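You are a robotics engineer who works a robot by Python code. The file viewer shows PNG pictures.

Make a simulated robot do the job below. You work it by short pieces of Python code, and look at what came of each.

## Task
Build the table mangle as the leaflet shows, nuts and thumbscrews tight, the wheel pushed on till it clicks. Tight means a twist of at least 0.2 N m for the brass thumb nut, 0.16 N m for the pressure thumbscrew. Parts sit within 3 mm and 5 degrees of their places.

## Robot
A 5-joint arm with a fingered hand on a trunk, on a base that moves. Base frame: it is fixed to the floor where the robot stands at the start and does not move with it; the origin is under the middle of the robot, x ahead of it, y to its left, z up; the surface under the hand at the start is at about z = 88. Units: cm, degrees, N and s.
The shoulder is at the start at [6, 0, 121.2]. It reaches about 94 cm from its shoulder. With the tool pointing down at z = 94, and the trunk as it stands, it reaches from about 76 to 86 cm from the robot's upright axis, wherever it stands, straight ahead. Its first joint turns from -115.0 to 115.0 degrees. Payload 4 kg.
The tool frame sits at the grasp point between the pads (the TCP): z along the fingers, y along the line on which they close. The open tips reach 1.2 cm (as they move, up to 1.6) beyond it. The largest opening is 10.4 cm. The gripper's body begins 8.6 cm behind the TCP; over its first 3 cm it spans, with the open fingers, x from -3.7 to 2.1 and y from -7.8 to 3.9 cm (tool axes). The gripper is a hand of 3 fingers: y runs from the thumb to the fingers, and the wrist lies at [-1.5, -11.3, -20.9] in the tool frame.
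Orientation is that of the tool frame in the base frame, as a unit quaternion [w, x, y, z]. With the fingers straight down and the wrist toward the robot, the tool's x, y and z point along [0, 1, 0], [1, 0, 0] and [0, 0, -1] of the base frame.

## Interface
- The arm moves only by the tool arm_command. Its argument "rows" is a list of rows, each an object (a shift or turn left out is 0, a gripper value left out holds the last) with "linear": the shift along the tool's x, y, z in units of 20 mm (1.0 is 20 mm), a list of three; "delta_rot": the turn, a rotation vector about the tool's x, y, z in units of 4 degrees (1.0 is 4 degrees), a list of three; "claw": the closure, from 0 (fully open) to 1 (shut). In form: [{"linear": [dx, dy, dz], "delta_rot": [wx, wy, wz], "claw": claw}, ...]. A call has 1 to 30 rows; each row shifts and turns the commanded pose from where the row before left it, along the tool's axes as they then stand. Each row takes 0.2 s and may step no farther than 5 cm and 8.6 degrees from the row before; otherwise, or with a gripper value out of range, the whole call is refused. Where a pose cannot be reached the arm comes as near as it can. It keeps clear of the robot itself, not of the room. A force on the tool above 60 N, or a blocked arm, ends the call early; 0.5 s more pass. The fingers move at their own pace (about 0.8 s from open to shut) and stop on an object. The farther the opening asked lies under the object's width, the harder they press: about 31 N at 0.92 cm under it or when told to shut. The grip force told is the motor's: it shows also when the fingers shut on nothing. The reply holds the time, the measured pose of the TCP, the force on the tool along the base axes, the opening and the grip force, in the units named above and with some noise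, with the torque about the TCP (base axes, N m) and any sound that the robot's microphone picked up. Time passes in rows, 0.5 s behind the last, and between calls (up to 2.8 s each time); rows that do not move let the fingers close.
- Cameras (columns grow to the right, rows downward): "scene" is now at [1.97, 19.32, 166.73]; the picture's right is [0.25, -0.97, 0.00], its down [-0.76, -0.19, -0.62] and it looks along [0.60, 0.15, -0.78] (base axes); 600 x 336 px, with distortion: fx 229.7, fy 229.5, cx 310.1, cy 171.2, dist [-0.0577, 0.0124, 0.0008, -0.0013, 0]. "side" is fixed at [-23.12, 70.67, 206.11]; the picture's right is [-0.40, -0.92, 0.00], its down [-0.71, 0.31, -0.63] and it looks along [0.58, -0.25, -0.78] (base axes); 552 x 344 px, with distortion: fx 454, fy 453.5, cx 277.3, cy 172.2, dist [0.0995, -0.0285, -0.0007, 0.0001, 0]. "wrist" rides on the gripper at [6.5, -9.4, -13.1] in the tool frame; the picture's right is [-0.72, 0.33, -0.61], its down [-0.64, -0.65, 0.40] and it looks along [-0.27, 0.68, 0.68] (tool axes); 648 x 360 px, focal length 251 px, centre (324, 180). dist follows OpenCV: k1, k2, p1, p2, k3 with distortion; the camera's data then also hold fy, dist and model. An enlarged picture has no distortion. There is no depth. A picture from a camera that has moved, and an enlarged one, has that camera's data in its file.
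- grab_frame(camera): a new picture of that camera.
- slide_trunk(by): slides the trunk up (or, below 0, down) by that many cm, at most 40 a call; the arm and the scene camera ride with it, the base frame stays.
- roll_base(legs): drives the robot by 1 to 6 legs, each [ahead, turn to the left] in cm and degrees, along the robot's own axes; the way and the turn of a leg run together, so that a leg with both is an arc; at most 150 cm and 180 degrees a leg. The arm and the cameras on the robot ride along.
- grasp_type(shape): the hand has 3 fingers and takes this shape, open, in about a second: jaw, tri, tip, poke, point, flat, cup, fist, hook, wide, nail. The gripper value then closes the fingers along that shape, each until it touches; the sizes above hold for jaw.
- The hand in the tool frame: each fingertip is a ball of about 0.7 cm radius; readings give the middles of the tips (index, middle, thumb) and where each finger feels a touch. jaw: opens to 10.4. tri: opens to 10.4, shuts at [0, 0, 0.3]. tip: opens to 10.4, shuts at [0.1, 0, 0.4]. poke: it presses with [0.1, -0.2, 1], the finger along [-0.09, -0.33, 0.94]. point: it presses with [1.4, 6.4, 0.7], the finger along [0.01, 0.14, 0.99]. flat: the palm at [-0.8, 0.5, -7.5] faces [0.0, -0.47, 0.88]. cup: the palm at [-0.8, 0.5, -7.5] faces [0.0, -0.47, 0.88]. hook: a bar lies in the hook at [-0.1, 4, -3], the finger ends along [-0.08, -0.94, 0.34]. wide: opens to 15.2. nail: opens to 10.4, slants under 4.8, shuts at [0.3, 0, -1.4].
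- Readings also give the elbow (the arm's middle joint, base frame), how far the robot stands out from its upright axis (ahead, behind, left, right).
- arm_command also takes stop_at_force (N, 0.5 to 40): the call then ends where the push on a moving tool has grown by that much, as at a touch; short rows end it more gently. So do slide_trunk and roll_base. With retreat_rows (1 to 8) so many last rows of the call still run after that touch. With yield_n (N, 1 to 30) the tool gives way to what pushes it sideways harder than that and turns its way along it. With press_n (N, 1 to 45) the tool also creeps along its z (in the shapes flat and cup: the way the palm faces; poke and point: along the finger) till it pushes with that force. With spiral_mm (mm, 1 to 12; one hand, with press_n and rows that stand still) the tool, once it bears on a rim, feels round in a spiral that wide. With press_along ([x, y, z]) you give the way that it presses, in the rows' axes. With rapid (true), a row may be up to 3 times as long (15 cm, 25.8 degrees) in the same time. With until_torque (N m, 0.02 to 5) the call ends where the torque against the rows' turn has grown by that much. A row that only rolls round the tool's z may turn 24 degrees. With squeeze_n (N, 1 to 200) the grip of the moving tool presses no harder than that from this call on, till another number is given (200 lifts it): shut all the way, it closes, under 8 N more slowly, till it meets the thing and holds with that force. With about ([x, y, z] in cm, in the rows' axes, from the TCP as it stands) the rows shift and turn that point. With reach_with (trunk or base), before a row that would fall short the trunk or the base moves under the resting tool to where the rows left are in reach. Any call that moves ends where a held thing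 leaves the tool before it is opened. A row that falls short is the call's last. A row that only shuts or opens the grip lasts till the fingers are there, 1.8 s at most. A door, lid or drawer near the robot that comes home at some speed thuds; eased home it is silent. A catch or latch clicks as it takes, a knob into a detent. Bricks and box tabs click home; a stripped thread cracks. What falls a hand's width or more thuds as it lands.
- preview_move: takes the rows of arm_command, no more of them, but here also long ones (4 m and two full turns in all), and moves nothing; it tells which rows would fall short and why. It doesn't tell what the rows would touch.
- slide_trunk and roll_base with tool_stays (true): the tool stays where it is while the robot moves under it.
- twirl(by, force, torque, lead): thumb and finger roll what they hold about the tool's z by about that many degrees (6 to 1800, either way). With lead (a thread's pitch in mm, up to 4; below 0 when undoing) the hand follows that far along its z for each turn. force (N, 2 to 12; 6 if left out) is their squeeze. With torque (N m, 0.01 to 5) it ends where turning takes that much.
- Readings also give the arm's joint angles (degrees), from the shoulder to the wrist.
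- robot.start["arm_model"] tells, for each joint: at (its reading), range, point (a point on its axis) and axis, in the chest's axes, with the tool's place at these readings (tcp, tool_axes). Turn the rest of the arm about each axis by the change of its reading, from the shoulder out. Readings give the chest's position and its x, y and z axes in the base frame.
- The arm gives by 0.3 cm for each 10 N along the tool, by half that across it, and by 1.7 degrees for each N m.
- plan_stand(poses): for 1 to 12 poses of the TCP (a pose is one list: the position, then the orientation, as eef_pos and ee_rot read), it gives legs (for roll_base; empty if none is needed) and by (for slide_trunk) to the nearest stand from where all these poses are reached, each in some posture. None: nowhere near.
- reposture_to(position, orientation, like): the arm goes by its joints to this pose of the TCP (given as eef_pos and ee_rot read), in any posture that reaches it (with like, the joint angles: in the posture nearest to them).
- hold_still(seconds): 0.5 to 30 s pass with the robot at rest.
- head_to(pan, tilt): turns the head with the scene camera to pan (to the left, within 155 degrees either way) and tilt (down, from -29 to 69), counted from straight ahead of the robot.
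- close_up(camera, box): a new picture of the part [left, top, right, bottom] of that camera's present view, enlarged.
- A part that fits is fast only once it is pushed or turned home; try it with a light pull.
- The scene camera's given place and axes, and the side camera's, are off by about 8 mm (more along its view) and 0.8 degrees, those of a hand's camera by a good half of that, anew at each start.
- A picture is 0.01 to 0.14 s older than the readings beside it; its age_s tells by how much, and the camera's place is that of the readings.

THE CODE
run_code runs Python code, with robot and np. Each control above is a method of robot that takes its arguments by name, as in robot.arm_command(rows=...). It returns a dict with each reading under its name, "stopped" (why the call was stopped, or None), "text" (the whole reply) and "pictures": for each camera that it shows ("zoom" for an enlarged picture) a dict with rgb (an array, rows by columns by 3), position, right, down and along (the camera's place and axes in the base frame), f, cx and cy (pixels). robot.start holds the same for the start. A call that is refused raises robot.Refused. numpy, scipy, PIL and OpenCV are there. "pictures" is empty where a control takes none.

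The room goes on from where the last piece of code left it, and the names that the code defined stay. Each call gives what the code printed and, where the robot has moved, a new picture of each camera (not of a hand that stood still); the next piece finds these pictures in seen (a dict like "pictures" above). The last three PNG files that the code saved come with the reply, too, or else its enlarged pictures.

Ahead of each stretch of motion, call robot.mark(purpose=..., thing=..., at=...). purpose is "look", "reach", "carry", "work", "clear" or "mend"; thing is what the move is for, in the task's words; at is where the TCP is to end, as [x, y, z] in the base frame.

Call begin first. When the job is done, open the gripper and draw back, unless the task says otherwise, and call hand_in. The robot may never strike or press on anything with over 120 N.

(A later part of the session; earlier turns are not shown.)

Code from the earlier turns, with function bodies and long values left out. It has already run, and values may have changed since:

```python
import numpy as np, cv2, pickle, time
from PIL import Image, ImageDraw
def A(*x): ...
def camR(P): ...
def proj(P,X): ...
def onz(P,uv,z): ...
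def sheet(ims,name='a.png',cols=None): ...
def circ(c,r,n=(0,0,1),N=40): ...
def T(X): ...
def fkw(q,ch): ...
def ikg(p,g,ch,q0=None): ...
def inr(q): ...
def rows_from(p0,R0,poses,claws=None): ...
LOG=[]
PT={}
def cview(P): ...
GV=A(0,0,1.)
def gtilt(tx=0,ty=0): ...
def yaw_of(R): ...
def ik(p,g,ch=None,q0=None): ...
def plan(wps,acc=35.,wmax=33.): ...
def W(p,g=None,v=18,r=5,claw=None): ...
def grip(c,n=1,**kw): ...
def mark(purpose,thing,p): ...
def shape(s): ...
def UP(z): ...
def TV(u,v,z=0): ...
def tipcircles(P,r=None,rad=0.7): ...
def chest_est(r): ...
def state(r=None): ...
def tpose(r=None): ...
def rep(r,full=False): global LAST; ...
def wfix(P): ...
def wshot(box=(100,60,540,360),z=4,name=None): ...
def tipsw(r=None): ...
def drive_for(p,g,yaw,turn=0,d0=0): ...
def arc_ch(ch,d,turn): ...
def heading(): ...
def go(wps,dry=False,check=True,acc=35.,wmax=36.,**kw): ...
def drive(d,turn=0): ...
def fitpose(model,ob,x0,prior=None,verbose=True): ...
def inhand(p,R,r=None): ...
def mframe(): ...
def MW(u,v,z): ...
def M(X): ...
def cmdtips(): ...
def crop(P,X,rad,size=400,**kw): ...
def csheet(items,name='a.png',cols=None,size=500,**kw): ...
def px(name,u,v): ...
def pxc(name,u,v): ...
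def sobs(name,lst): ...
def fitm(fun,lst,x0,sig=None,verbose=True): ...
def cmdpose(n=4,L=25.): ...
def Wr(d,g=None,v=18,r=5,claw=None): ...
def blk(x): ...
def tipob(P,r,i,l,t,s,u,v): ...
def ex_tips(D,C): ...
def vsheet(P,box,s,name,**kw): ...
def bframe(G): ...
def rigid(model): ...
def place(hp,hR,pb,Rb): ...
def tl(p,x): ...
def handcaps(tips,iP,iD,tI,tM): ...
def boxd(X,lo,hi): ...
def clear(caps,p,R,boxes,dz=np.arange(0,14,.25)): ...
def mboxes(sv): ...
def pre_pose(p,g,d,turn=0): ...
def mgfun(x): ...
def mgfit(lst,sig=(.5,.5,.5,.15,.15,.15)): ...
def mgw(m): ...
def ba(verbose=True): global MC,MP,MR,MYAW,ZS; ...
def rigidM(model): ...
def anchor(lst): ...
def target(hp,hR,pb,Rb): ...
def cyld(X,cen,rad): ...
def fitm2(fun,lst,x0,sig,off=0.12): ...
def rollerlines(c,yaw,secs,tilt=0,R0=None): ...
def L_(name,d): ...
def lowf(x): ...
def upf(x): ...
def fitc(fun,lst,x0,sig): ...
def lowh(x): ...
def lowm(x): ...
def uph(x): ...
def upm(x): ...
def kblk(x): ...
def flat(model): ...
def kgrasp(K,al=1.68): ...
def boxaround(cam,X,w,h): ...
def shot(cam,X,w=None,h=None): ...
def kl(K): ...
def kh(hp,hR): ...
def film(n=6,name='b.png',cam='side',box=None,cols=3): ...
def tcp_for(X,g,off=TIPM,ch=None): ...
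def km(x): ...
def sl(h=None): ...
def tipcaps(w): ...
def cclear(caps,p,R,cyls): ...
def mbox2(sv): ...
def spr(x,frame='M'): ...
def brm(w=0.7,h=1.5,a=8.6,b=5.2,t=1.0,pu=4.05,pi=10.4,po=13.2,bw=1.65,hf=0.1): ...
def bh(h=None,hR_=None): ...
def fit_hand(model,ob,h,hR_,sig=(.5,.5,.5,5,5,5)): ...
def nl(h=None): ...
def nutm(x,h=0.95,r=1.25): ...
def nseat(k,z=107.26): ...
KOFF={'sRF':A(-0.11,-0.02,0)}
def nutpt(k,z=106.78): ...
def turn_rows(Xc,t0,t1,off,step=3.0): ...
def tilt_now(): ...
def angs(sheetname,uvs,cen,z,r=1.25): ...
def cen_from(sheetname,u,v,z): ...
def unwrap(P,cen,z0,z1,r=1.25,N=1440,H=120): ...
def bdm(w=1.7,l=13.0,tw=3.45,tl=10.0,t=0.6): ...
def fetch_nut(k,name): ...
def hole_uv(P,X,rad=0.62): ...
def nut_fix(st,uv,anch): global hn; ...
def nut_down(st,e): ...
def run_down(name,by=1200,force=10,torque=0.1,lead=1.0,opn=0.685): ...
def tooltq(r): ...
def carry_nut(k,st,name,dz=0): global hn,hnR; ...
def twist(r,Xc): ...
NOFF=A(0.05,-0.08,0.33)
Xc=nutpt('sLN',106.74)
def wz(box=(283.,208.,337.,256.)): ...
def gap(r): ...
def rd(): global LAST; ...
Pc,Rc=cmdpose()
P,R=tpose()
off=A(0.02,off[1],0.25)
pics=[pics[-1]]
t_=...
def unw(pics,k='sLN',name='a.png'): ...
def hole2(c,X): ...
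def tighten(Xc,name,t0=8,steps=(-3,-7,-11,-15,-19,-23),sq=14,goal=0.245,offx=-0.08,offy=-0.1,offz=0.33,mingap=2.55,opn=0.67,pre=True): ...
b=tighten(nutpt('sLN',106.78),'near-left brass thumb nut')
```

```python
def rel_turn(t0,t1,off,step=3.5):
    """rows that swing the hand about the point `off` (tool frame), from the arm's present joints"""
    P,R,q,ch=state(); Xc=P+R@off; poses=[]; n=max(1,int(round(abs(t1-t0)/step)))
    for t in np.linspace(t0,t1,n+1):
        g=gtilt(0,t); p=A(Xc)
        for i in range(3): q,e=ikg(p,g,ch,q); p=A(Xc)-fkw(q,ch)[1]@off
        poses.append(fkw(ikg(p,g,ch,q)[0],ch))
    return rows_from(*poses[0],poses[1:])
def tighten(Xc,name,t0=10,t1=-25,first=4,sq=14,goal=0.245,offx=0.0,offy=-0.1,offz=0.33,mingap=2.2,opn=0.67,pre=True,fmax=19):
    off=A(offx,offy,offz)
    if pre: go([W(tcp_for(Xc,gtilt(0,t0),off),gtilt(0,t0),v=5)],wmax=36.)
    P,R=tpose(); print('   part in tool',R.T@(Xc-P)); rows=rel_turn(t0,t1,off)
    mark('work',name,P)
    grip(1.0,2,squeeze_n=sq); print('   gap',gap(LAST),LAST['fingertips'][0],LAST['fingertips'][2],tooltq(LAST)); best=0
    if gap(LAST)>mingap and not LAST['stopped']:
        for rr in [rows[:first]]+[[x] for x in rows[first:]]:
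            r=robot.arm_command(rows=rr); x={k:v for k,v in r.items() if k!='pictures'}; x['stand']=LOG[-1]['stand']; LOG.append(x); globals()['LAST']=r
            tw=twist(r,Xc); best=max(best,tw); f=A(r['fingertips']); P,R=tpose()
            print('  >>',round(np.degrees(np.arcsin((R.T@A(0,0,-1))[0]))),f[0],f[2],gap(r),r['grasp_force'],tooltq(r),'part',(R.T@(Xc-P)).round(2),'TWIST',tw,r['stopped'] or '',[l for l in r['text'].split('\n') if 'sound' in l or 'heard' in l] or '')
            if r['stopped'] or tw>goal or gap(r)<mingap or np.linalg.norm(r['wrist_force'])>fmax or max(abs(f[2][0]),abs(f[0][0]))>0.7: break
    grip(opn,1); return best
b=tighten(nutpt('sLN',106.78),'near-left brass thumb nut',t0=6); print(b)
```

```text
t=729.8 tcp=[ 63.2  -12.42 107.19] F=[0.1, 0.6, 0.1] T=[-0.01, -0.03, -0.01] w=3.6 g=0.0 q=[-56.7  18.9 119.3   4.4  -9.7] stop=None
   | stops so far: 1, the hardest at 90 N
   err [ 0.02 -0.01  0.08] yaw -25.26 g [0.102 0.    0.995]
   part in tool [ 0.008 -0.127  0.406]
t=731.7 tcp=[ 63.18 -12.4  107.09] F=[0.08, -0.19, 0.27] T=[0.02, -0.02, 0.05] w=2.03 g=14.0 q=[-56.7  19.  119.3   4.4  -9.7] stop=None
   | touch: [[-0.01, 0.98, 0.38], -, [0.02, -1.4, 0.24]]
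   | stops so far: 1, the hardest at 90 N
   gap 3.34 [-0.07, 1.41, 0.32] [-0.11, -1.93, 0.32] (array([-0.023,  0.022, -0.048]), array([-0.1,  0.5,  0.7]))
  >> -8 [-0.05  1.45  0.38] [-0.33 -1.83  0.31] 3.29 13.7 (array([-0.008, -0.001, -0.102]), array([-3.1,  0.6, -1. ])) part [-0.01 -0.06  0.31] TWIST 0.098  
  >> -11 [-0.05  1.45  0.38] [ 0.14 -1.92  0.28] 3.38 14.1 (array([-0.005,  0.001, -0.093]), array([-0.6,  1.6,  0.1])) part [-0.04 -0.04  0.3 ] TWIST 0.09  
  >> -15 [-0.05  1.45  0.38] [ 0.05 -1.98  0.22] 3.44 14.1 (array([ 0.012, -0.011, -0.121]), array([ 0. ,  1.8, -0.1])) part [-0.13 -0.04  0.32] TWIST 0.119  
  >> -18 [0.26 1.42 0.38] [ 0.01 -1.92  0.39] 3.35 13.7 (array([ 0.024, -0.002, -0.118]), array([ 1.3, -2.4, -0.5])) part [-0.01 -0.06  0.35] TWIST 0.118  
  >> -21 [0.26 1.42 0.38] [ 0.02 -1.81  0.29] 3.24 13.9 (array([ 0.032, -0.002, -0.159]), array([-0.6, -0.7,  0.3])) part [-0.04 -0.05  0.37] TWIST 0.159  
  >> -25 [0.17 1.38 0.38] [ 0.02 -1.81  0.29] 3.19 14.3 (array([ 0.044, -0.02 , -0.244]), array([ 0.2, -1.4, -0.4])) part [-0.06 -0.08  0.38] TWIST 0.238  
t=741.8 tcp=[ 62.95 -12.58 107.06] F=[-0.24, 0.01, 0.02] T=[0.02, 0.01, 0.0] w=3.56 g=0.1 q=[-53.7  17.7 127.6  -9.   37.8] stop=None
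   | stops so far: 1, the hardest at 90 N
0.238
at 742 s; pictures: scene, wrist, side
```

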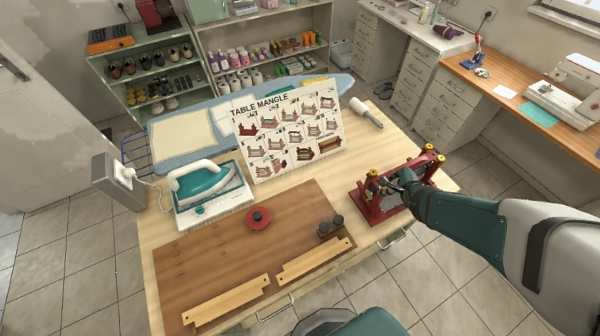

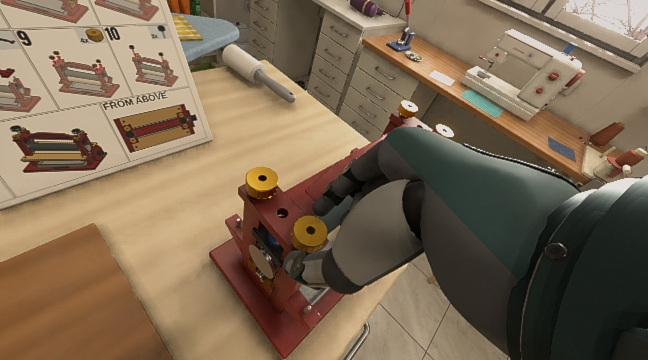

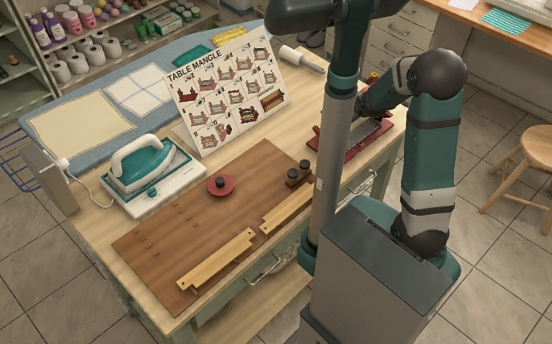

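```python
pz=wz()
def unw(pics,k='sLN',name='a.png',a0=0):
    out=[]
    for p in pics:
        c=cview(p); X0=nutpt(k,107.24); uv=hole2(c,X0); cen=onz(c,uv,107.24)
        out.append(np.roll(unwrap(p,cen,106.05,107.2,H=70),-4*(a0+180),axis=1)[:,:720])
    im=np.vstack(out); I=Image.fromarray((255*(im/255.)**0.6).astype(np.uint8)).resize((1440,140*len(out)),Image.BICUBIC); Dd=ImageDraw.Draw(I)
    for a in range(0,180,10): Dd.line([(a*8,0),(a*8,8)],fill=(0,255,255)); Dd.text((a*8+2,6),str(a+a0),fill=(0,255,255))
    I.save(name)
unw([pics[0],pics[-1],pz])
Image.fromarray(pz['rgb']).save('b.png')
```

```text
at 742 s; pictures: a.png, b.png
```

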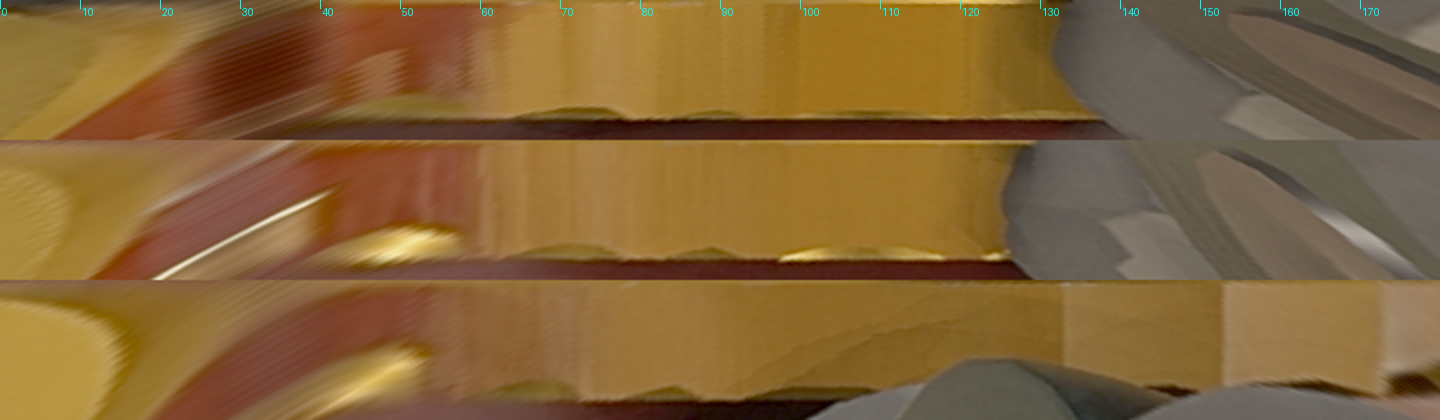

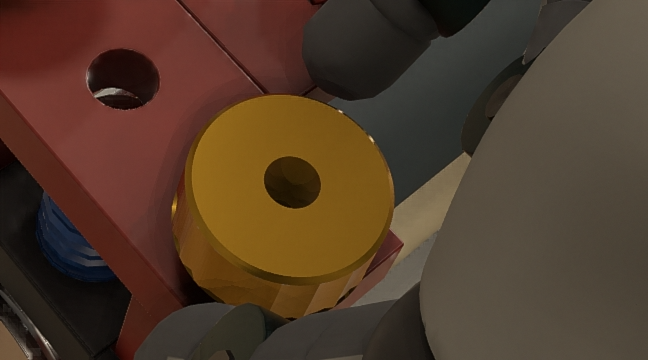

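```python
def qlog(r):
    x={k:v for k,v in r.items() if k!='pictures'}; x['stand']=LOG[-1]['stand']; LOG.append(x); globals()['LAST']=r; return r
def line(r,Xc):
    f=A(r['fingertips']); P,R=tpose(); tw=twist(r,Xc)
    print('  >>',r['t'],'tilt',round(np.degrees(np.arcsin((R.T@A(0,0,-1))[0]))),f[0],f[2],'gap',gap(r),r['grasp_force'],tooltq(r),'part',(R.T@(Xc-P)).round(2),'TWIST',tw,r['stopped'] or '',[l for l in r['text'].split('\n') if 'sound' in l or 'heard' in l] or ''); return tw
def tighten2(Xc,name,t0,t1,sq=16,ut=0.2,goal=0.25,off=A(0,-0.1,0.33),opn=0.67,pre=True,step=2.3,mingap=2.2):
    if pre: go([W(tcp_for(Xc,gtilt(0,t0),off),gtilt(0,t0),v=5)],wmax=36.)
    P,R=tpose(); print('   part in tool',R.T@(Xc-P)); rows=rel_turn(t0,t1,off,step)
    tx=robot.preview_move(rows=rows)['text']; assert tx.startswith('every row'),tx
    mark('work',name,P)
    grip(1.0,2,squeeze_n=sq); line(LAST,Xc); tws=[]
    if gap(LAST)>mingap and not LAST['stopped']:
        r=qlog(robot.arm_command(rows=rows,until_torque=ut)); tws=[line(r,Xc)]
        ok=lambda r:gap(r)>mingap and np.linalg.norm(r['wrist_force'])<19 and 'limit' not in str(r['stopped'])
        if ok(r) and tws[0]>0.15:
            r=qlog(robot.hold_still(seconds=0.5)); tws.append(line(r,Xc))
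            n=0
            while np.mean(tws[-2:])<goal and ok(r) and tilt_now()>t1+2 and n<3:
                tn=tilt_now(); r=qlog(robot.arm_command(rows=rel_turn(tn,tn-3,off,3))); tws.append(line(r,Xc)); n+=1
    grip(opn,1); return tws
pb_=pz
print(tighten2(nutpt('sLN',106.82),'near-left brass thumb nut',-14,-36))
pz=wz(); unw([pb_,pz])
```

```text
t=743.4 tcp=[ 63.04 -12.51 107.15] F=[-0.8, -0.2, -0.3] T=[0.02, -0.01, 0.01] w=3.56 g=0.1 q=[-54.5  18.1 123.   -0.5  22.3] stop=None
   | stops so far: 1, the hardest at 90 N
   err [-0.03  0.01  0.01] yaw -52.84 g [-0.241 -0.004  0.971]
   part in tool [ 0.015 -0.073  0.34 ]
t=744.9 tcp=[ 62.99 -12.59 107.15] F=[0.27, -0.33, 0.04] T=[-0.01, 0.0, 0.04] w=1.91 g=15.3 q=[-54.4  18.1 123.   -0.5  22.4] stop=None
   | touch: [[-0.04, 0.94, 0.42], -, [0.08, -1.39, 0.25]]
   | stops so far: 1, the hardest at 90 N
  >> 744.9 tilt -14 [-0.06  1.48  0.36] [ 0.   -1.87  0.34] gap 3.35 15.3 (array([ 0.004, -0.008, -0.04 ]), array([ 0.2,  1. , -0.3])) part [ 0.09 -0.11  0.36] TWIST 0.041  
  >> 748.8 tilt -32 [-0.08  1.49  0.4 ] [ 0.33 -1.58  0.18] gap 3.11 16.2 (array([-0.034, -0.04 , -0.127]), array([1.3, 1.8, 0.2])) part [-0.15  0.11  0.14] TWIST 0.088 stopped in row 9: the torque grew by the amount asked; the commanded pose is now the measured one 
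t=751.4 tcp=[ 63.07 -12.27 107.04] F=[0.83, -0.11, 0.39] T=[0.0, 0.0, -0.01] w=3.61 g=0.1 q=[-53.8  17.9 130.9 -16.3  45.9] stop=None
   | stops so far: 1, the hardest at 90 N
[0.088]
at 752 s; pictures: scene, wrist, side, a.png
```

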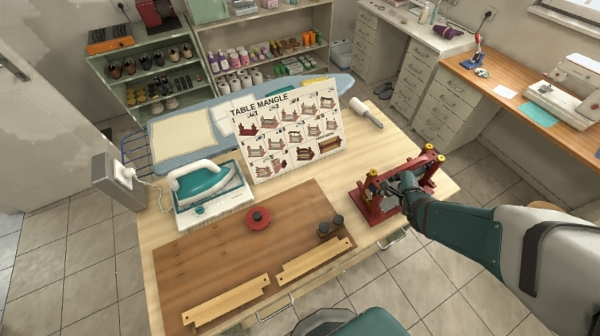

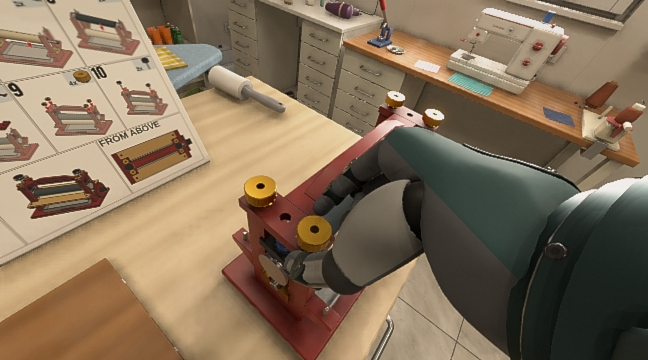

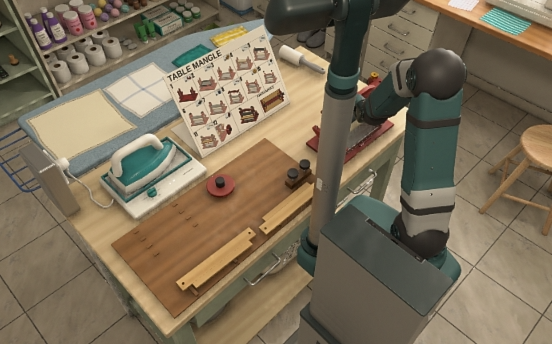

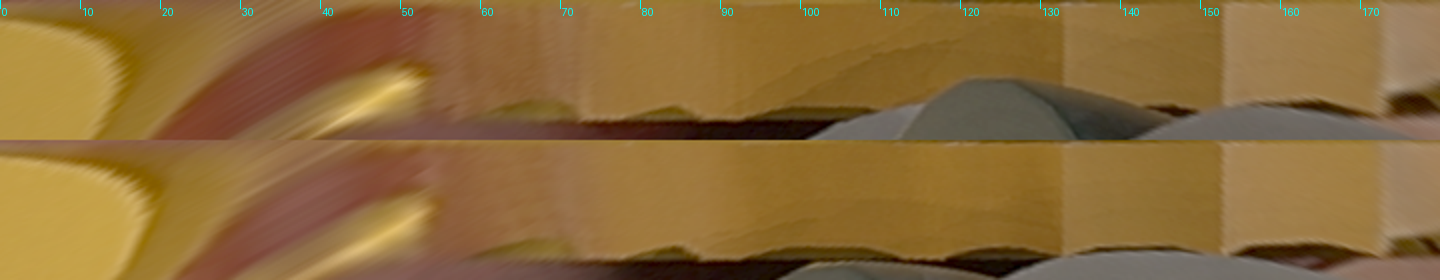

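```python
import glob,os
for f in sorted(glob.glob('/workdir/lib*.py'),key=lambda s:int(''.join(c for c in os.path.basename(s) if c.isdigit()) or 0)):
    print('#####',f,os.path.getsize(f))
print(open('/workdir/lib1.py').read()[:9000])
```

```text
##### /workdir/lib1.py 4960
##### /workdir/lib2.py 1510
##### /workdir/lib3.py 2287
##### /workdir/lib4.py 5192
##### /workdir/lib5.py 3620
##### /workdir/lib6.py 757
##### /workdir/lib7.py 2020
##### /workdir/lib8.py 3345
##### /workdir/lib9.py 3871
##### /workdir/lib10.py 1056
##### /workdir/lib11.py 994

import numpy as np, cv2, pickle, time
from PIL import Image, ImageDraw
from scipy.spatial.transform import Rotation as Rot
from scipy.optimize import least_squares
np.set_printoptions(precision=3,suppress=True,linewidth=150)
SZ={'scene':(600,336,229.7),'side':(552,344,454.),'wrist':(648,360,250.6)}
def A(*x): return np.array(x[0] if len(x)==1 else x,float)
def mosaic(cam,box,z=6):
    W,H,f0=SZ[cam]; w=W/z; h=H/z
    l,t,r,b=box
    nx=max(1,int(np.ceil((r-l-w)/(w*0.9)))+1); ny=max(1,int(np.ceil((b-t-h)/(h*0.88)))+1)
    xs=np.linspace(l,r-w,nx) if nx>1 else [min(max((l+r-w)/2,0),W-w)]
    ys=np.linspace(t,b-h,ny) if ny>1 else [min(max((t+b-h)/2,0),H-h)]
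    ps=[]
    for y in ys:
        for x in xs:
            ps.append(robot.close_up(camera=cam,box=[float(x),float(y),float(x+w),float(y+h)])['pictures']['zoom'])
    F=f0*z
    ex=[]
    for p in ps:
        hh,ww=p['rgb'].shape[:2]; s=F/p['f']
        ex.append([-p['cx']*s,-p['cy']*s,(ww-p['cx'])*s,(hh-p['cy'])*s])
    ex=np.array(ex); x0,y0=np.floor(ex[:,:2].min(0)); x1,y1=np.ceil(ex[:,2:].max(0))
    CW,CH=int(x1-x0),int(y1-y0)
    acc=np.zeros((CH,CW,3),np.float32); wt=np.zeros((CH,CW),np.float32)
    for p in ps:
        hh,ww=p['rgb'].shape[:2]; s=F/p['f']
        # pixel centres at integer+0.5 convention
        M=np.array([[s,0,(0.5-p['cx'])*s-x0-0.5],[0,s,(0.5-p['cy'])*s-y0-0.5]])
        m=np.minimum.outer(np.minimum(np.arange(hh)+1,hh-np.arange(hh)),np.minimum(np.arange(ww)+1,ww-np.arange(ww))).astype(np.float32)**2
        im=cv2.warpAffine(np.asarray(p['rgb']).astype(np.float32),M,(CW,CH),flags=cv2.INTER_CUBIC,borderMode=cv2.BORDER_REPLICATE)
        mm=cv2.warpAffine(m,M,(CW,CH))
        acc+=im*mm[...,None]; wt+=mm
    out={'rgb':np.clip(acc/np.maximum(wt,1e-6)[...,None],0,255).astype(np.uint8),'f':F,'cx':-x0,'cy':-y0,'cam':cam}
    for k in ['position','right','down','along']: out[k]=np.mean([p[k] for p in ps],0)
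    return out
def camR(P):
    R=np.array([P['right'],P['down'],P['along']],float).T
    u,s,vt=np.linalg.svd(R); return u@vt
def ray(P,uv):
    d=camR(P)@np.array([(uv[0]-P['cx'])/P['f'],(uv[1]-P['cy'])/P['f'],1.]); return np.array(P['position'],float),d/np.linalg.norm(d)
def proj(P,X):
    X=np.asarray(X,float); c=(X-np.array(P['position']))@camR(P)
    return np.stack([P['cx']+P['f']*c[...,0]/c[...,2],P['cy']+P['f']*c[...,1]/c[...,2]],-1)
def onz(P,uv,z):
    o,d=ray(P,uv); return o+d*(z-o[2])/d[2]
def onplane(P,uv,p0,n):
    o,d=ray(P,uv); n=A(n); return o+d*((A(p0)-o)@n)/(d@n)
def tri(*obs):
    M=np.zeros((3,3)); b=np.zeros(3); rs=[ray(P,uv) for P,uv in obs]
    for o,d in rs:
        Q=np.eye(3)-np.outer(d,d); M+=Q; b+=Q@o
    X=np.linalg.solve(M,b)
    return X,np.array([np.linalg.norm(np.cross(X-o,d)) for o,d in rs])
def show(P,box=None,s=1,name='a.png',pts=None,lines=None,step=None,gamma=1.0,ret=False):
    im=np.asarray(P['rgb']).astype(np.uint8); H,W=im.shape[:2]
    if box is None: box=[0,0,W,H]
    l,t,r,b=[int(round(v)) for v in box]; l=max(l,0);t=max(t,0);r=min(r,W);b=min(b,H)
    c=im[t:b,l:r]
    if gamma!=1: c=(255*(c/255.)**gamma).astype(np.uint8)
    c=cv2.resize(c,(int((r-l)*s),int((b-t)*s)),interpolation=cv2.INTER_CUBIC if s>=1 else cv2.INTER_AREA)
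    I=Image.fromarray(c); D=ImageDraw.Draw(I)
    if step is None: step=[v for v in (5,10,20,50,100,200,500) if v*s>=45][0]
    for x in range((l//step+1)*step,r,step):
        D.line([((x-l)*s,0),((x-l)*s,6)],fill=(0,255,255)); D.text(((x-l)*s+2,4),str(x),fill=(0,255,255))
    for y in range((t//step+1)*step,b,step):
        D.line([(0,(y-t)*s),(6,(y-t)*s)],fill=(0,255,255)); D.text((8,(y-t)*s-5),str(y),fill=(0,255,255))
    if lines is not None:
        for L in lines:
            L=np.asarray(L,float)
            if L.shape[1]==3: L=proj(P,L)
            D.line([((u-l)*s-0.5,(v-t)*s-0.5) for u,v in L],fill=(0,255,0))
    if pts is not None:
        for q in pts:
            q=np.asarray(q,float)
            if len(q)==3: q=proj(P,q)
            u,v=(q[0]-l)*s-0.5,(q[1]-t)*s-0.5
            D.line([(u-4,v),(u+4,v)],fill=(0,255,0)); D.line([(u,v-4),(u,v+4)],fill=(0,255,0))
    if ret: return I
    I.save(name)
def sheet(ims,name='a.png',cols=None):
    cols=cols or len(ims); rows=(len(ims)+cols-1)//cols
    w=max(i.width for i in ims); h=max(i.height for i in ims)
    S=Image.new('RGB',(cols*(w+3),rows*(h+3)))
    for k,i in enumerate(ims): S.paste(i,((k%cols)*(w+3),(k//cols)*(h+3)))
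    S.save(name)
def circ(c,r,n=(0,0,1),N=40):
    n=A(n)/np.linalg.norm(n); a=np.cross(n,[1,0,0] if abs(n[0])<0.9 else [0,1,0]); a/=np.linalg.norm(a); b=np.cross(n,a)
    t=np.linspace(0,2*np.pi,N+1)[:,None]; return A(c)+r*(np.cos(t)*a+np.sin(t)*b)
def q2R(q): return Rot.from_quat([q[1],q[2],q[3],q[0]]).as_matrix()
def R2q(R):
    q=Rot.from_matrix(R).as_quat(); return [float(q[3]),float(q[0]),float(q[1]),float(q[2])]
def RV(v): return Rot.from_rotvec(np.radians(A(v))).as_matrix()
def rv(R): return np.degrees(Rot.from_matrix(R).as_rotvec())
at 752 s; pictures: none, as the robot has not moved
```

View /workdir

```text
697M	/workdir
8.0K	/workdir/lib1.py
4.0K	/workdir/lib10.py
4.0K	/workdir/lib11.py
4.0K	/workdir/lib2.py
4.0K	/workdir/lib3.py
8.0K	/workdir/lib4.py
4.0K	/workdir/lib5.py
4.0K	/workdir/lib6.py
4.0K	/workdir/lib7.py
4.0K	/workdir/lib8.py
4.0K	/workdir/lib9.py
23M	/workdir/m0.pkl
4.0K	/workdir/pics
674M	/workdir/runs
674M	/workdir/runs/start0
```

```python
a=robot.grab_frame(camera='scene')['pictures']['scene']; b=robot.grab_frame(camera='side')['pictures']['side']; c=robot.grab_frame(camera='wrist')['pictures']['wrist']
sheet([Image.fromarray(np.asarray(x['rgb'])).resize((x['rgb'].shape[1]*3//2,x['rgb'].shape[0]*3//2),Image.BICUBIC) for x in (a,b,c)],'a.png',cols=2)
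print(LAST['text'])
print(robot.start['arm_model'])
print(KOFF, NOFF, GV)
print([ (k,T(PT[k])) for k in PT if k.startswith(('ts','nt'))])
```

```text
t: 751.4
eef_pos: [63.43, 10.19, 107.12]
ee_rot: [-0.09, 0.905, 0.324, 0.261]
wrist_force: [-0.7, -0.8, 0.2]
mean force: [0.83, -0.11, 0.39]
ft_torque: [0.0, 0.0, -0.01]
gripper_width: 3.61
grasp_force: 0.1
shape: tip
fingertips: [[0.06, 2.54, 0.44], [-0.96, -0.41, -4.78], [0.14, -2.5, 0.35]]
joint angles: [-53.8, 17.9, 0.0, 130.9, 0.0, -16.3, 45.9]
elbow: [25.5, 17.2, 152.34]
joints allow a turn about the tool's z of: [0.0, 0.0]
trunk travel left (down, up): [-72.5, 26.5]
robot x, y, heading: [10.63, 26.28, -69.9]
stands out: [39.9, 28.6, 46.2, 32.6]
chest position: [10.33, 26.53, 121.18]
chest axes: [[0.3489, -0.9372, 0.0], [0.9372, 0.3489, -0.0002], [0.0002, 0.0001, 1.0]]
head pan, tilt: [62.0, 55.0]
stops so far: 1, the hardest at 90 N
{'at': [-0.39, 3.99, 0.0, 114.43, 0.0, 24.58, 0.32], 'range': [[-112.0, 112.0], [-18.0, 155.0], [0.0, 0.0], [2.0, 147.0], [0.0, 0.0], [-115.0, 115.0], [-172.0, 172.0]], 'point': [[6.0, -0.01, -9.99], [6.0, -0.01, 0.01], [6.71, -0.01, 10.16], [12.09, 0.03, 33.6], [23.85, 0.11, 31.49], [45.05, 0.25, 20.01], [49.27, 0.28, 14.42]], 'axis': [[0.0, 0.0001, -1.0], [-0.0068, 1.0, 0.0001], [0.0, 0.0, 0.0], [-0.0068, 1.0, 0.0001], [0.0, 0.0, 0.0], [-0.0068, 1.0, 0.0001], [0.6018, 0.0041, -0.7987]], 'slides': [False, False, False, False, False, False, False], 'tcp': [56.4, 1.86, -0.91], 'tool_axes': [[-0.0023, 1.0, 0.0035], [1.0, 0.0023, 0.0], [0.0, 0.0035, -1.0]]}
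{'sRF': array([-0.11, -0.02,  0.  ]), 'sRN': array([-0.1,  0. ,  0. ]), 'sLF': array([-0.07, -0.01,  0.  ]), 'sLN': array([-0.11, -0.11,  0.  ])} [ 0.05 -0.08  0.33] [0. 0. 1.]
[('ts1', array([64.35,  6.83, 94.58])), ('ts2', array([64.39,  1.32, 94.58])), ('ntRF', array([ 68.34, -35.99, 107.24])), ('ntRN', array([ 62.75, -35.88, 107.24])), ('ntLF', array([ 68.78, -12.39, 107.24])), ('ntLN', array([ 63.18, -12.29, 107.24]))]
at 752 s; pictures: a.png
```

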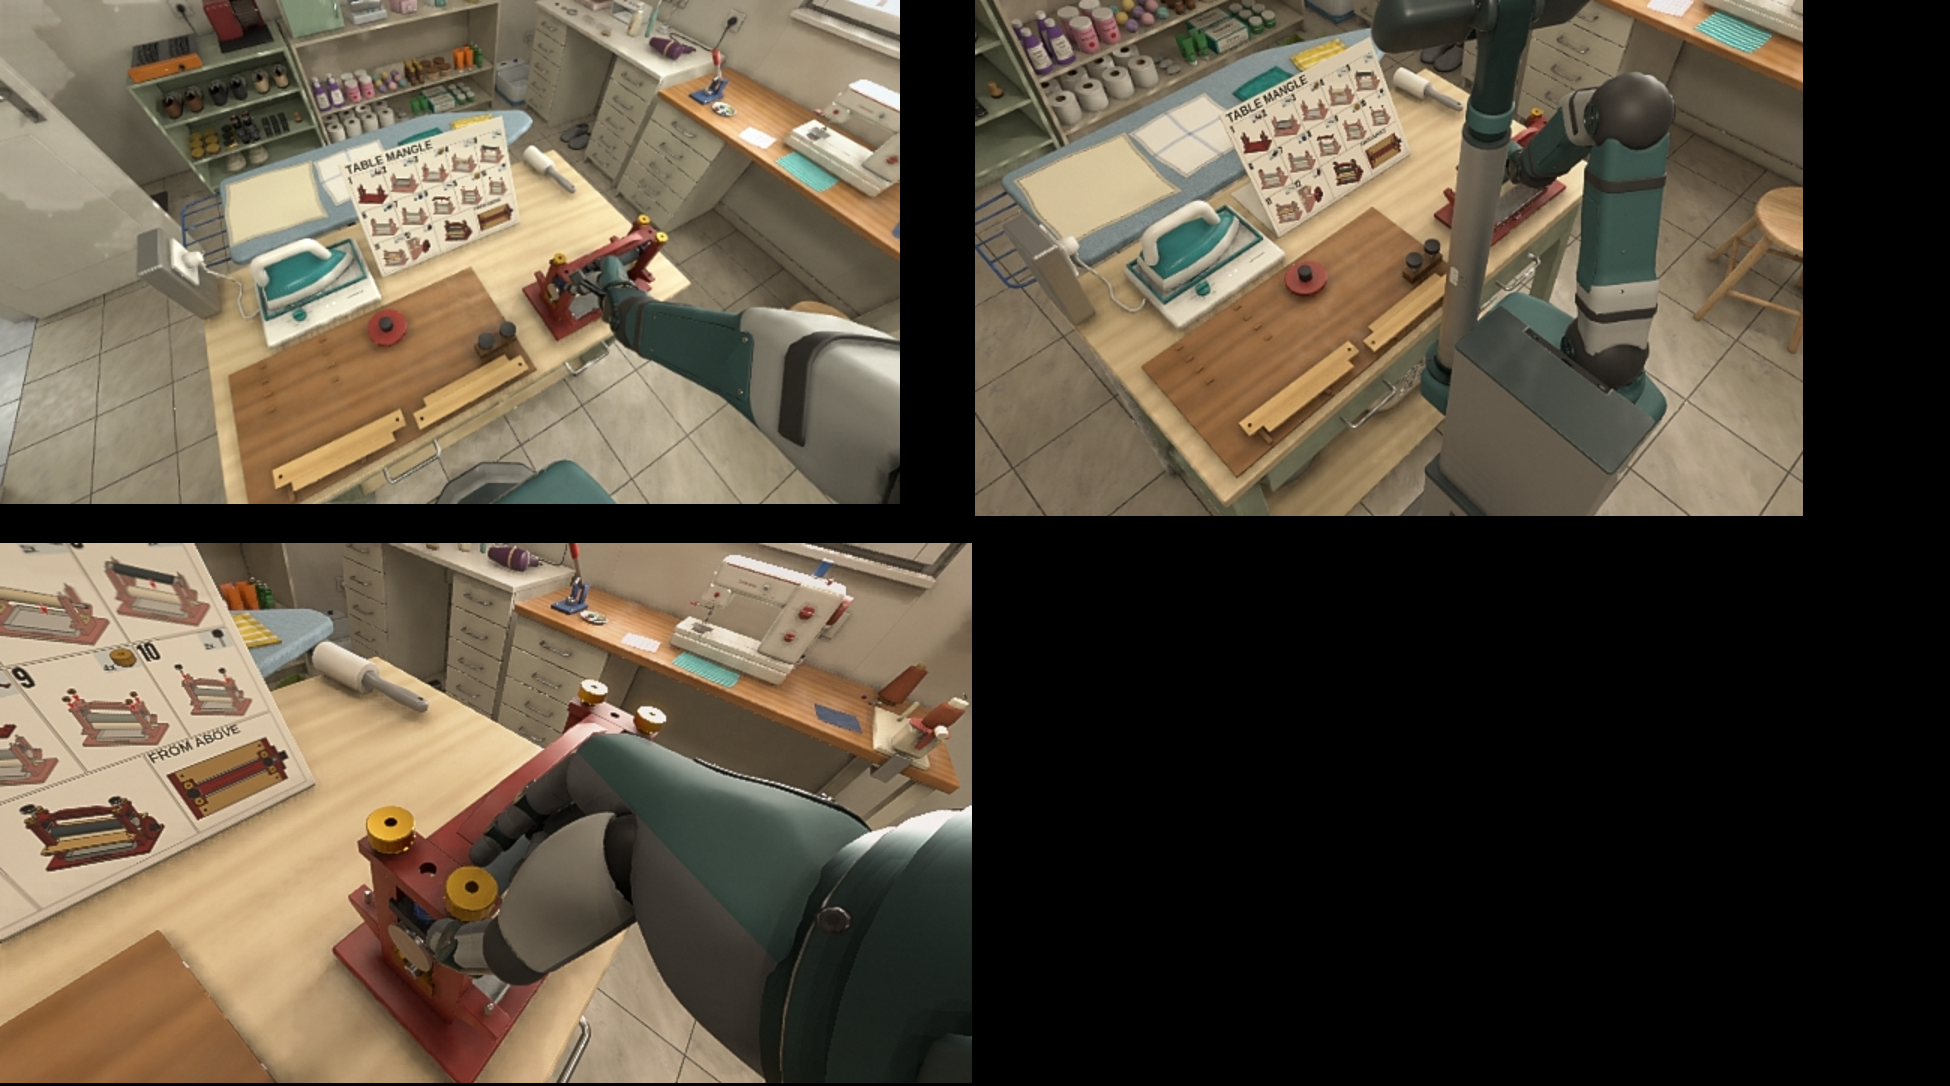

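```python
OFFT=A(0,-0.1,0.33)
def hop_to(Xc,t0,name,lift=3.2,claw=0.67,dry=False,off=OFFT,mid=None):
    g=gtilt(0,t0); p=tcp_for(Xc,g,off); P0=cmdpose()[0]
    if not dry: mark('reach',name,p)
    wp=[W(P0+UP(lift),v=8,r=1.2)]+(mid or [])+[W(p+UP(lift),g,v=20,r=1.2,claw=claw),W(p,g,v=5)]
    return go(wp,dry=dry,stop_at_force=None) if False else go(wp,dry=dry)
hop_to(nutpt('sLF'),12,'brass thumb nut (far left)',dry=True)
hop_to(nutpt('sLF'),12,'brass thumb nut (far left)')
X=nutpt('sLF',107.24); pw0=wz(); Pw=wshot((200,140,420,340),4)
csheet([(Pw,X,5)],'a.png',size=800,gamma=0.7,lines=[circ(X,1.25),circ(X,.33)],pts=list(tipsw()))
P,R=tpose(); print(R.T@(nutpt('sLF')-P))
```

```text
rows 17 qend [-60.5  25.  110.1   6.2 -19.5] every row is in reach
fingertips at the last pose, as now bent (base frame): [[71.4, 12.3, 106.7], [68.5, 12.2, 112.0], [66.4, 11.8, 106.8]]
t=755.6 tcp=[ 68.82 -12.33 107.18] F=[0.7, 0.2, -0.4] T=[0.02, -0.04, -0.01] w=3.61 g=0.0 q=[-60.5  24.9 110.1   6.4 -19.4] stop=None
   | stops so far: 1, the hardest at 90 N
   err [-0.01  0.03  0.08] yaw -13.81 g [0.207 0.001 0.978]
[-0.011 -0.083  0.414]
at 756 s; pictures: scene, wrist, side, a.png
```

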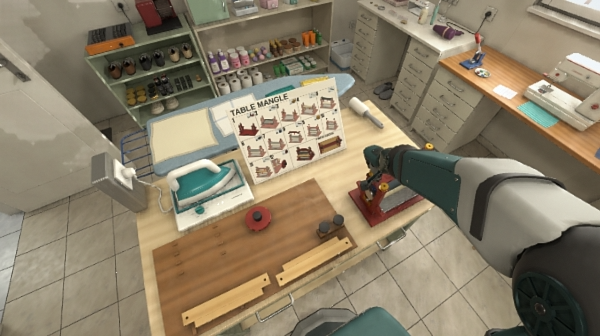

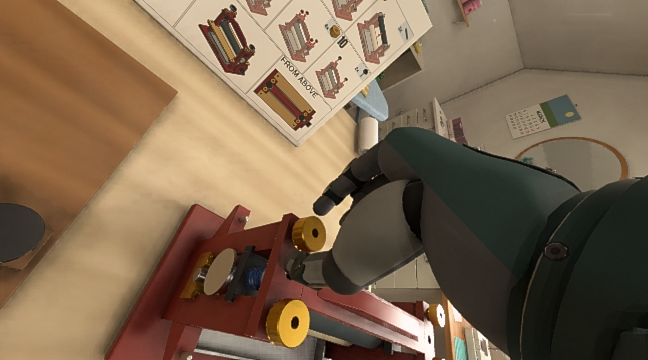

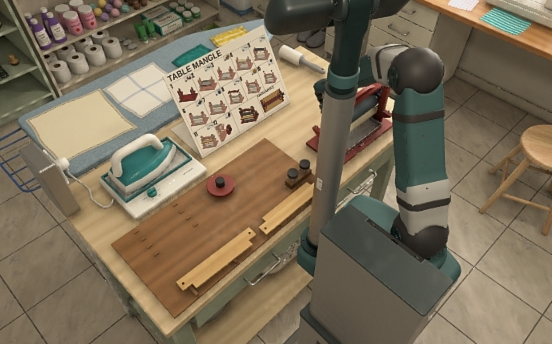

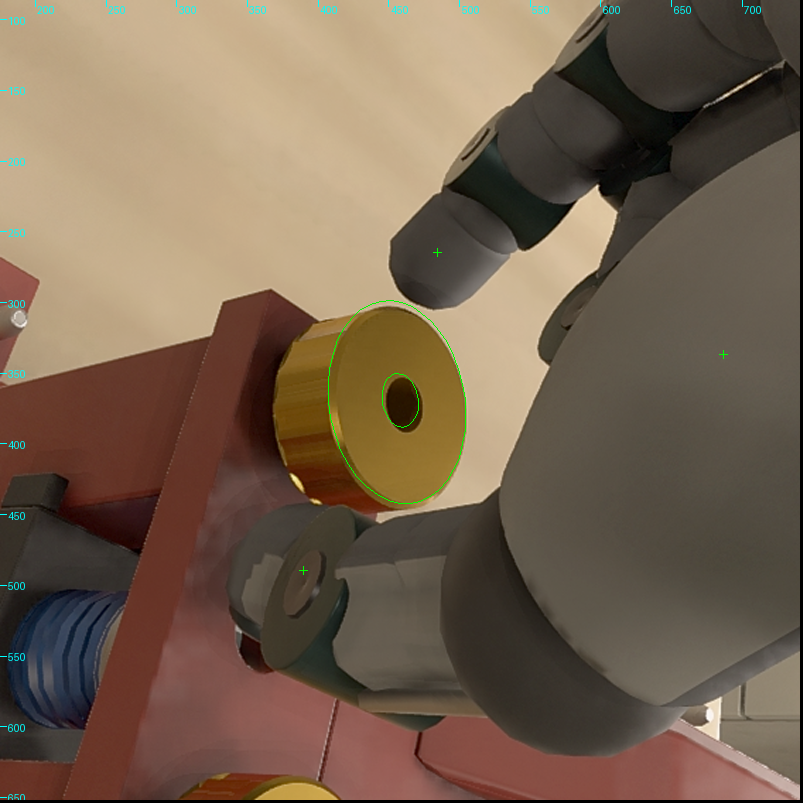

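```python
b=tighten(nutpt('sLF',106.8),'brass thumb nut (far left)',t0=12,t1=-32,first=3,sq=16,goal=0.255,pre=False)
print('best',b)
pw1=wz(); unw([pw0,pw1],k='sLF',name='a.png',a0=0)
```

```text
part in tool [-0.016 -0.083  0.395]
t=757.3 tcp=[ 68.85 -12.34 107.21] F=[0.02, 0.04, 0.26] T=[-0.04, -0.02, -0.04] w=1.99 g=7.4 q=[-60.5  24.9 110.1   6.3 -19.4] stop=None
   | touch: [[0.03, 1.11, 0.39], -, [-0.05, -1.26, 0.31]]
   | stops so far: 1, the hardest at 90 N
   gap 3.58 [0.09, 1.57, 0.45] [0.01, -2.01, 0.28] (array([-0.007, -0.042,  0.042]), array([ 0.6, -0.4, -0. ]))
  >> 2 [0.06 1.53 0.26] [-0.06 -1.89  0.3 ] 3.42 11.1 (array([-0.014, -0.018, -0.05 ]), array([-0.1,  0.2, -0.6])) part [ 0.02 -0.1   0.32] TWIST 0.05  
  >> -2 [0.13 1.39 0.36] [-0.16 -1.9   0.24] 3.3 16.0 (array([-0.019, -0.005, -0.111]), array([-1.3, -0.5,  0.1])) part [-0.06 -0.15  0.35] TWIST 0.108  
  >> -5 [0.13 1.39 0.36] [-0.16 -1.9   0.24] 3.3 15.3 (array([ 0.035,  0.004, -0.148]), array([-0.8, -1.6, -0.7])) part [-0.12 -0.14  0.37] TWIST 0.15  
  >> -8 [-0.04  1.49  0.32] [-0.02 -1.9   0.31] 3.39 15.9 (array([-0.006,  0.012, -0.152]), array([-1.4, -1.5, -0.7])) part [-0.14 -0.07  0.27] TWIST 0.15  
  >> -12 [-0.04  1.49  0.32] [-0.09 -1.81  0.27] 3.3 15.6 (array([ 0.009, -0.009, -0.172]), array([-2.2, -0.3,  0.2])) part [-0.16 -0.06  0.36] TWIST 0.169  
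  >> -15 [-0.01  1.52  0.36] [ 0.01 -1.72  0.29] 3.24 16.3 (array([ 0.048,  0.012, -0.246]), array([ 0.2, -0.9,  0.5])) part [-0.12 -0.08  0.36] TWIST 0.25  
  >> -18 [-0.01  1.52  0.36] [ 0.03 -1.84  0.3 ] 3.36 15.7 (array([ 0.035,  0.001, -0.22 ]), array([ 1.1, -2. ,  0.1])) part [-0.04 -0.07  0.33] TWIST 0.219  
  >> -22 [0.02 1.45 0.35] [ 0.53 -1.72  0.22] 3.21 15.7 (array([ 0.009,  0.011, -0.104]), array([ 5.1, -1. ,  2.4])) part [-0.03 -0.07  0.26] TWIST 0.103  
  >> -25 [0.08 1.39 0.49] [ 0.5  -1.79  0.28] 3.21 16.1 (array([ 0.007,  0.012, -0.118]), array([ 6.6, -1.6,  2.5])) part [-0.14 -0.12  0.32] TWIST 0.118  
  >> -29 [0.08 1.39 0.49] [ 0.37 -1.72  0.32] 3.13 15.7 (array([ 0.056,  0.008, -0.117]), array([ 6.2, -2.8,  3.8])) part [-0.13 -0.14  0.33] TWIST 0.139  
  >> -32 [0.3  1.42 0.42] [ 0.3  -1.65  0.15] 3.08 16.1 (array([ 0.014,  0.015, -0.074]), array([ 6.2, -3.4,  2.8])) part [-0.09 -0.12  0.27] TWIST 0.076  
t=773.5 tcp=[ 68.89 -12.3  106.99] F=[-0.19, 0.72, 0.11] T=[0.01, -0.03, -0.02] w=3.36 g=0.1 q=[-57.2  23.8 120.8 -11.7  46.3] stop=None
   | stops so far: 1, the hardest at 90 N
best 0.25
at 774 s; pictures: scene, wrist, side, a.png
```

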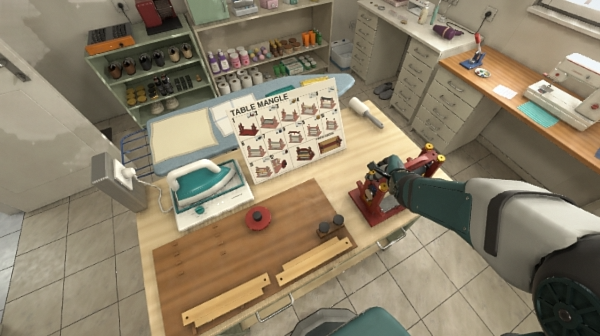

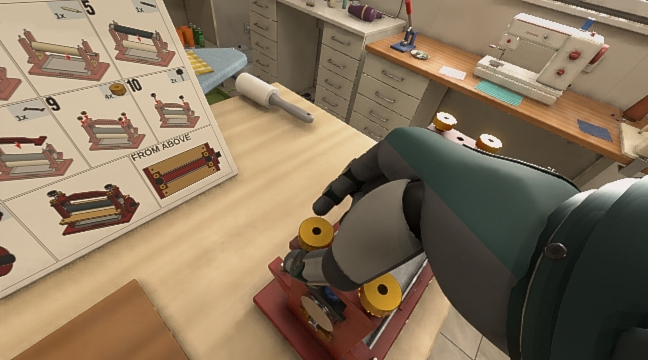

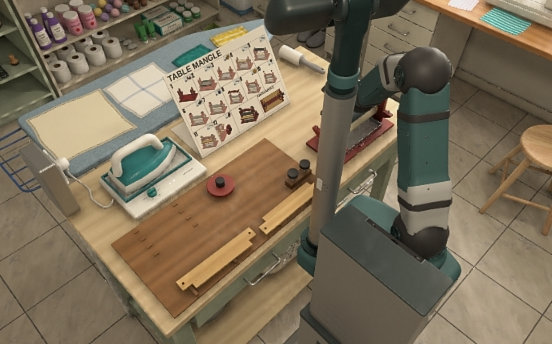

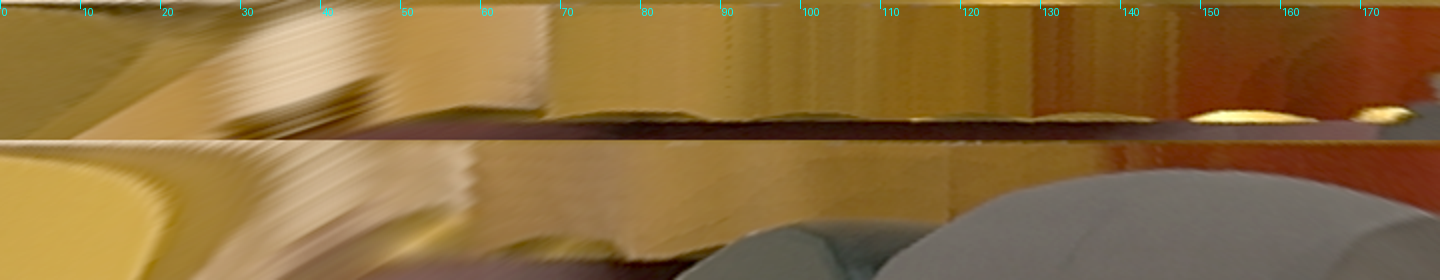

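```python
r=robot.close_up(camera='wrist',box=[262.,200.,370.,260.]); print(r.keys(), r['text'])
r=robot.preview_move(rows=[{'linear':[0,0,0]}]); print(r.keys(), r['text'])
# clearance / reach for right nuts
for k,ts in (('sRF',(25,15,0,-15,-25)),('sRN',(20,10,0,-15,-30))):
    for t in ts:
        g=gtilt(0,t); p=tcp_for(nutpt(k,106.8),g,OFFT); q,e,R=ik(p,g); 
        print(k,t,q.round(1),round(e,2),round(yaw_of(R),1),'thumb',M(p+R@A(0,-2.5,0.33)).round(2),'idx',M(p+R@A(0,2.5,0.4)).round(2),'mid',M(p+R@A(-1.4,2.6,-2.7)).round(1))
```

```text
dict_keys(['stopped', 'text', '6.00 times; it has an f, cx and cy of its own', 'pictures']) 6.00 times; it has an f, cx and cy of its own
dict_keys(['stopped', 'text', 'every row is in reach', 'fingertips at the last pose, as now bent (base frame)', 'pictures']) every row is in reach
fingertips at the last pose, as now bent (base frame): [[70.5, 10.2, 106.7], [66.0, 9.9, 110.6], [67.2, 13.8, 106.8]]
sRF 25 [-44.5  43.5  80.1  12.7 -37.8] 0.0 -15.9 thumb [  0.37 -11.21 106.8 ] idx [  5.2  -12.51 106.74] mid [  5.3 -12.5 110.1]
sRF 15 [-43.7  45.3  75.   20.2 -24. ] 0.0 -27.0 thumb [  0.53 -10.77 106.8 ] idx [  5.02 -12.97 106.73] mid [  4.9 -13.5 110.1]
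sRF 0 [-42.4  46.3  72.7  24.    0. ] 0.0 -47.3 thumb [  1.03 -10.09 106.8 ] idx [  4.49 -13.7  106.73] mid [  3.6 -14.7 109.8]
sRF -15 [-41.2  44.3  78.3  17.9  24. ] 0.0 -67.4 thumb [  1.73  -9.62 106.8 ] idx [  3.75 -14.19 106.73] mid [  1.8 -15.2 109.4]
sRF -25 [-40.8  42.4  84.5   9.5  37.8] 0.0 -78.2 thumb [  2.16  -9.48 106.8 ] idx [  3.3  -14.35 106.74] mid [  0.8 -15.  109. ]
sRN 20 [-40.8  38.4  88.2  12.  -31.2] 0.0 -24.5 thumb [ -5.1  -10.85 106.8 ] idx [ -0.52 -12.86 106.73] mid [ -0.5 -13.1 110.1]
sRN 10 [-39.9  39.7  84.7  17.5 -16.3] 0.0 -36.8 thumb [ -4.85 -10.4  106.8 ] idx [ -0.8  -13.33 106.73] mid [ -1.2 -14.1 110. ]
sRN 0 [-39.   39.9  84.2  18.9   0. ] 0.0 -50.7 thumb [ -4.45  -9.97 106.8 ] idx [ -1.22 -13.78 106.73] mid [ -2.2 -14.8 109.8]
sRN -15 [-37.7  38.3  89.1  13.1  24. ] 0.0 -70.9 thumb [ -3.73  -9.55 106.8 ] idx [ -1.99 -14.23 106.73] mid [ -4.  -15.1 109.4]
sRN -30 [-37.1  36.3  97.5  -0.1  43.8] 0.0 -86.2 thumb [ -3.1   -9.41 106.8 ] idx [ -2.64 -14.39 106.74] mid [ -5.4 -14.7 108.7]
at 774 s; pictures: scene, wrist, side, 2458_zoom.png
```

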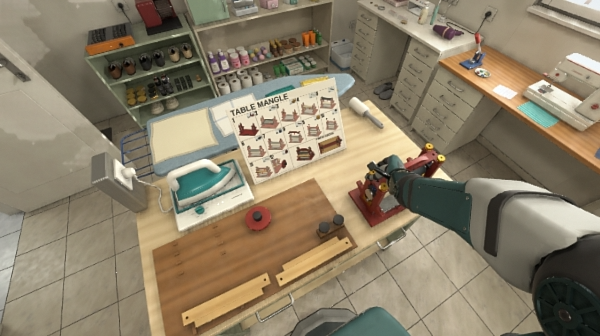

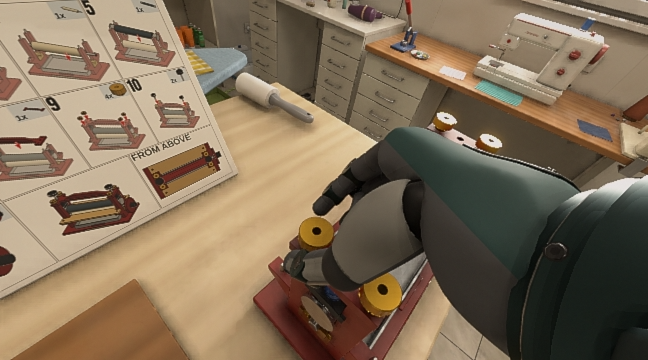

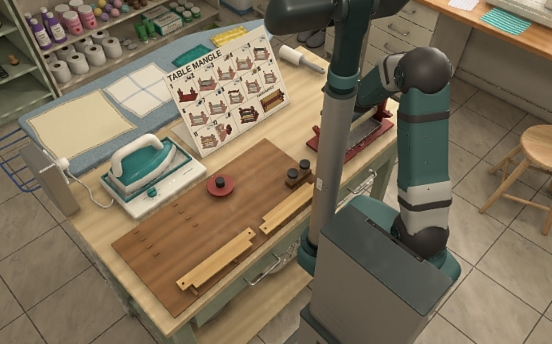

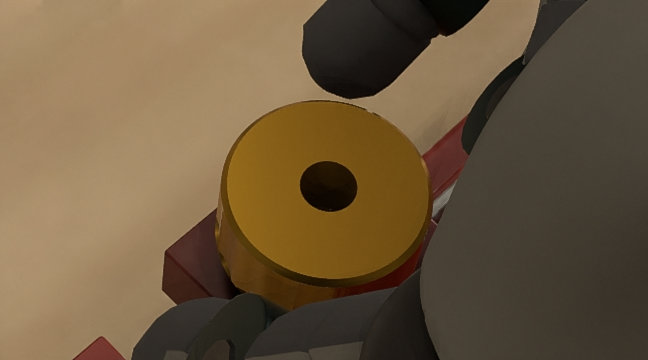

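```python
def tighten3(Xc,name,t0,t1,first=3,sq=16,goal=0.24,off=OFFT,mingap=2.2,opn=0.68,step=3.2,fmax=19):
    P,R=tpose(); print('   part in tool',R.T@(Xc-P)); rows=rel_turn(t0,t1,off,step)
    tx=robot.preview_move(rows=rows)['text']; assert tx.startswith('every row'),tx
    mark('work',name,P)
    grip(1.0,2,squeeze_n=sq); line(LAST,Xc); tws=[]
    if gap(LAST)>mingap and not LAST['stopped']:
        for rr in [rows[:first]]+[[x] for x in rows[first:]]:
            r=qlog(robot.arm_command(rows=rr)); tw=line(r,Xc); tws.append(tw); f=A(r['fingertips'])
            if r['stopped'] or gap(r)<mingap or np.linalg.norm(r['wrist_force'])>fmax or max(abs(f[2][0]),abs(f[0][0]))>0.7: break
            if tw>goal-0.025:
                r=qlog(robot.hold_still(seconds=0.5)); t2=line(r,Xc); tws.append(t2)
                if (tw+t2)/2>=goal: break
            if len(tws)>3 and max((a+b)/2 for a,b in zip(tws,tws[1:]))>goal-0.015 and tw<goal-0.08: break
    grip(opn,1); return tws
hop_to(nutpt('sRF',106.76),24,'brass thumb nut (far right)',lift=3.6,claw=0.68,dry=True)
hop_to(nutpt('sRF',106.76),24,'brass thumb nut (far right)',lift=3.6,claw=0.68)
X=nutpt('sRF',107.24); pw0=wz(); Pw=wshot((200,140,420,340),4)
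csheet([(Pw,X,5)],'a.png',size=800,gamma=0.7,lines=[circ(X,1.25),circ(X,.33)],pts=list(tipsw()))
P,R=tpose(); print(R.T@(nutpt('sRF')-P))
```

```text
rows 18 qend [-44.4  43.7  79.6  13.6 -36.5] every row is in reach
fingertips at the last pose, as now bent (base frame): [[78.9, -10.3, 106.7], [76.0, -9.2, 111.7], [74.0, -10.6, 106.8]]
t=777.9 tcp=[ 68.32 -35.95 107.13] F=[-0.5, -0.2, 0.6] T=[0.01, 0.03, 0.01] w=3.27 g=0.1 q=[-44.4  43.7  79.5  13.7 -36.7] stop=None
   | stops so far: 1, the hardest at 90 N
   err [-0.05 -0.04  0.07] yaw -16.79 g [0.408 0.002 0.913]
[ 0.067 -0.066  0.351]
at 779 s; pictures: scene, wrist, side, a.png
```

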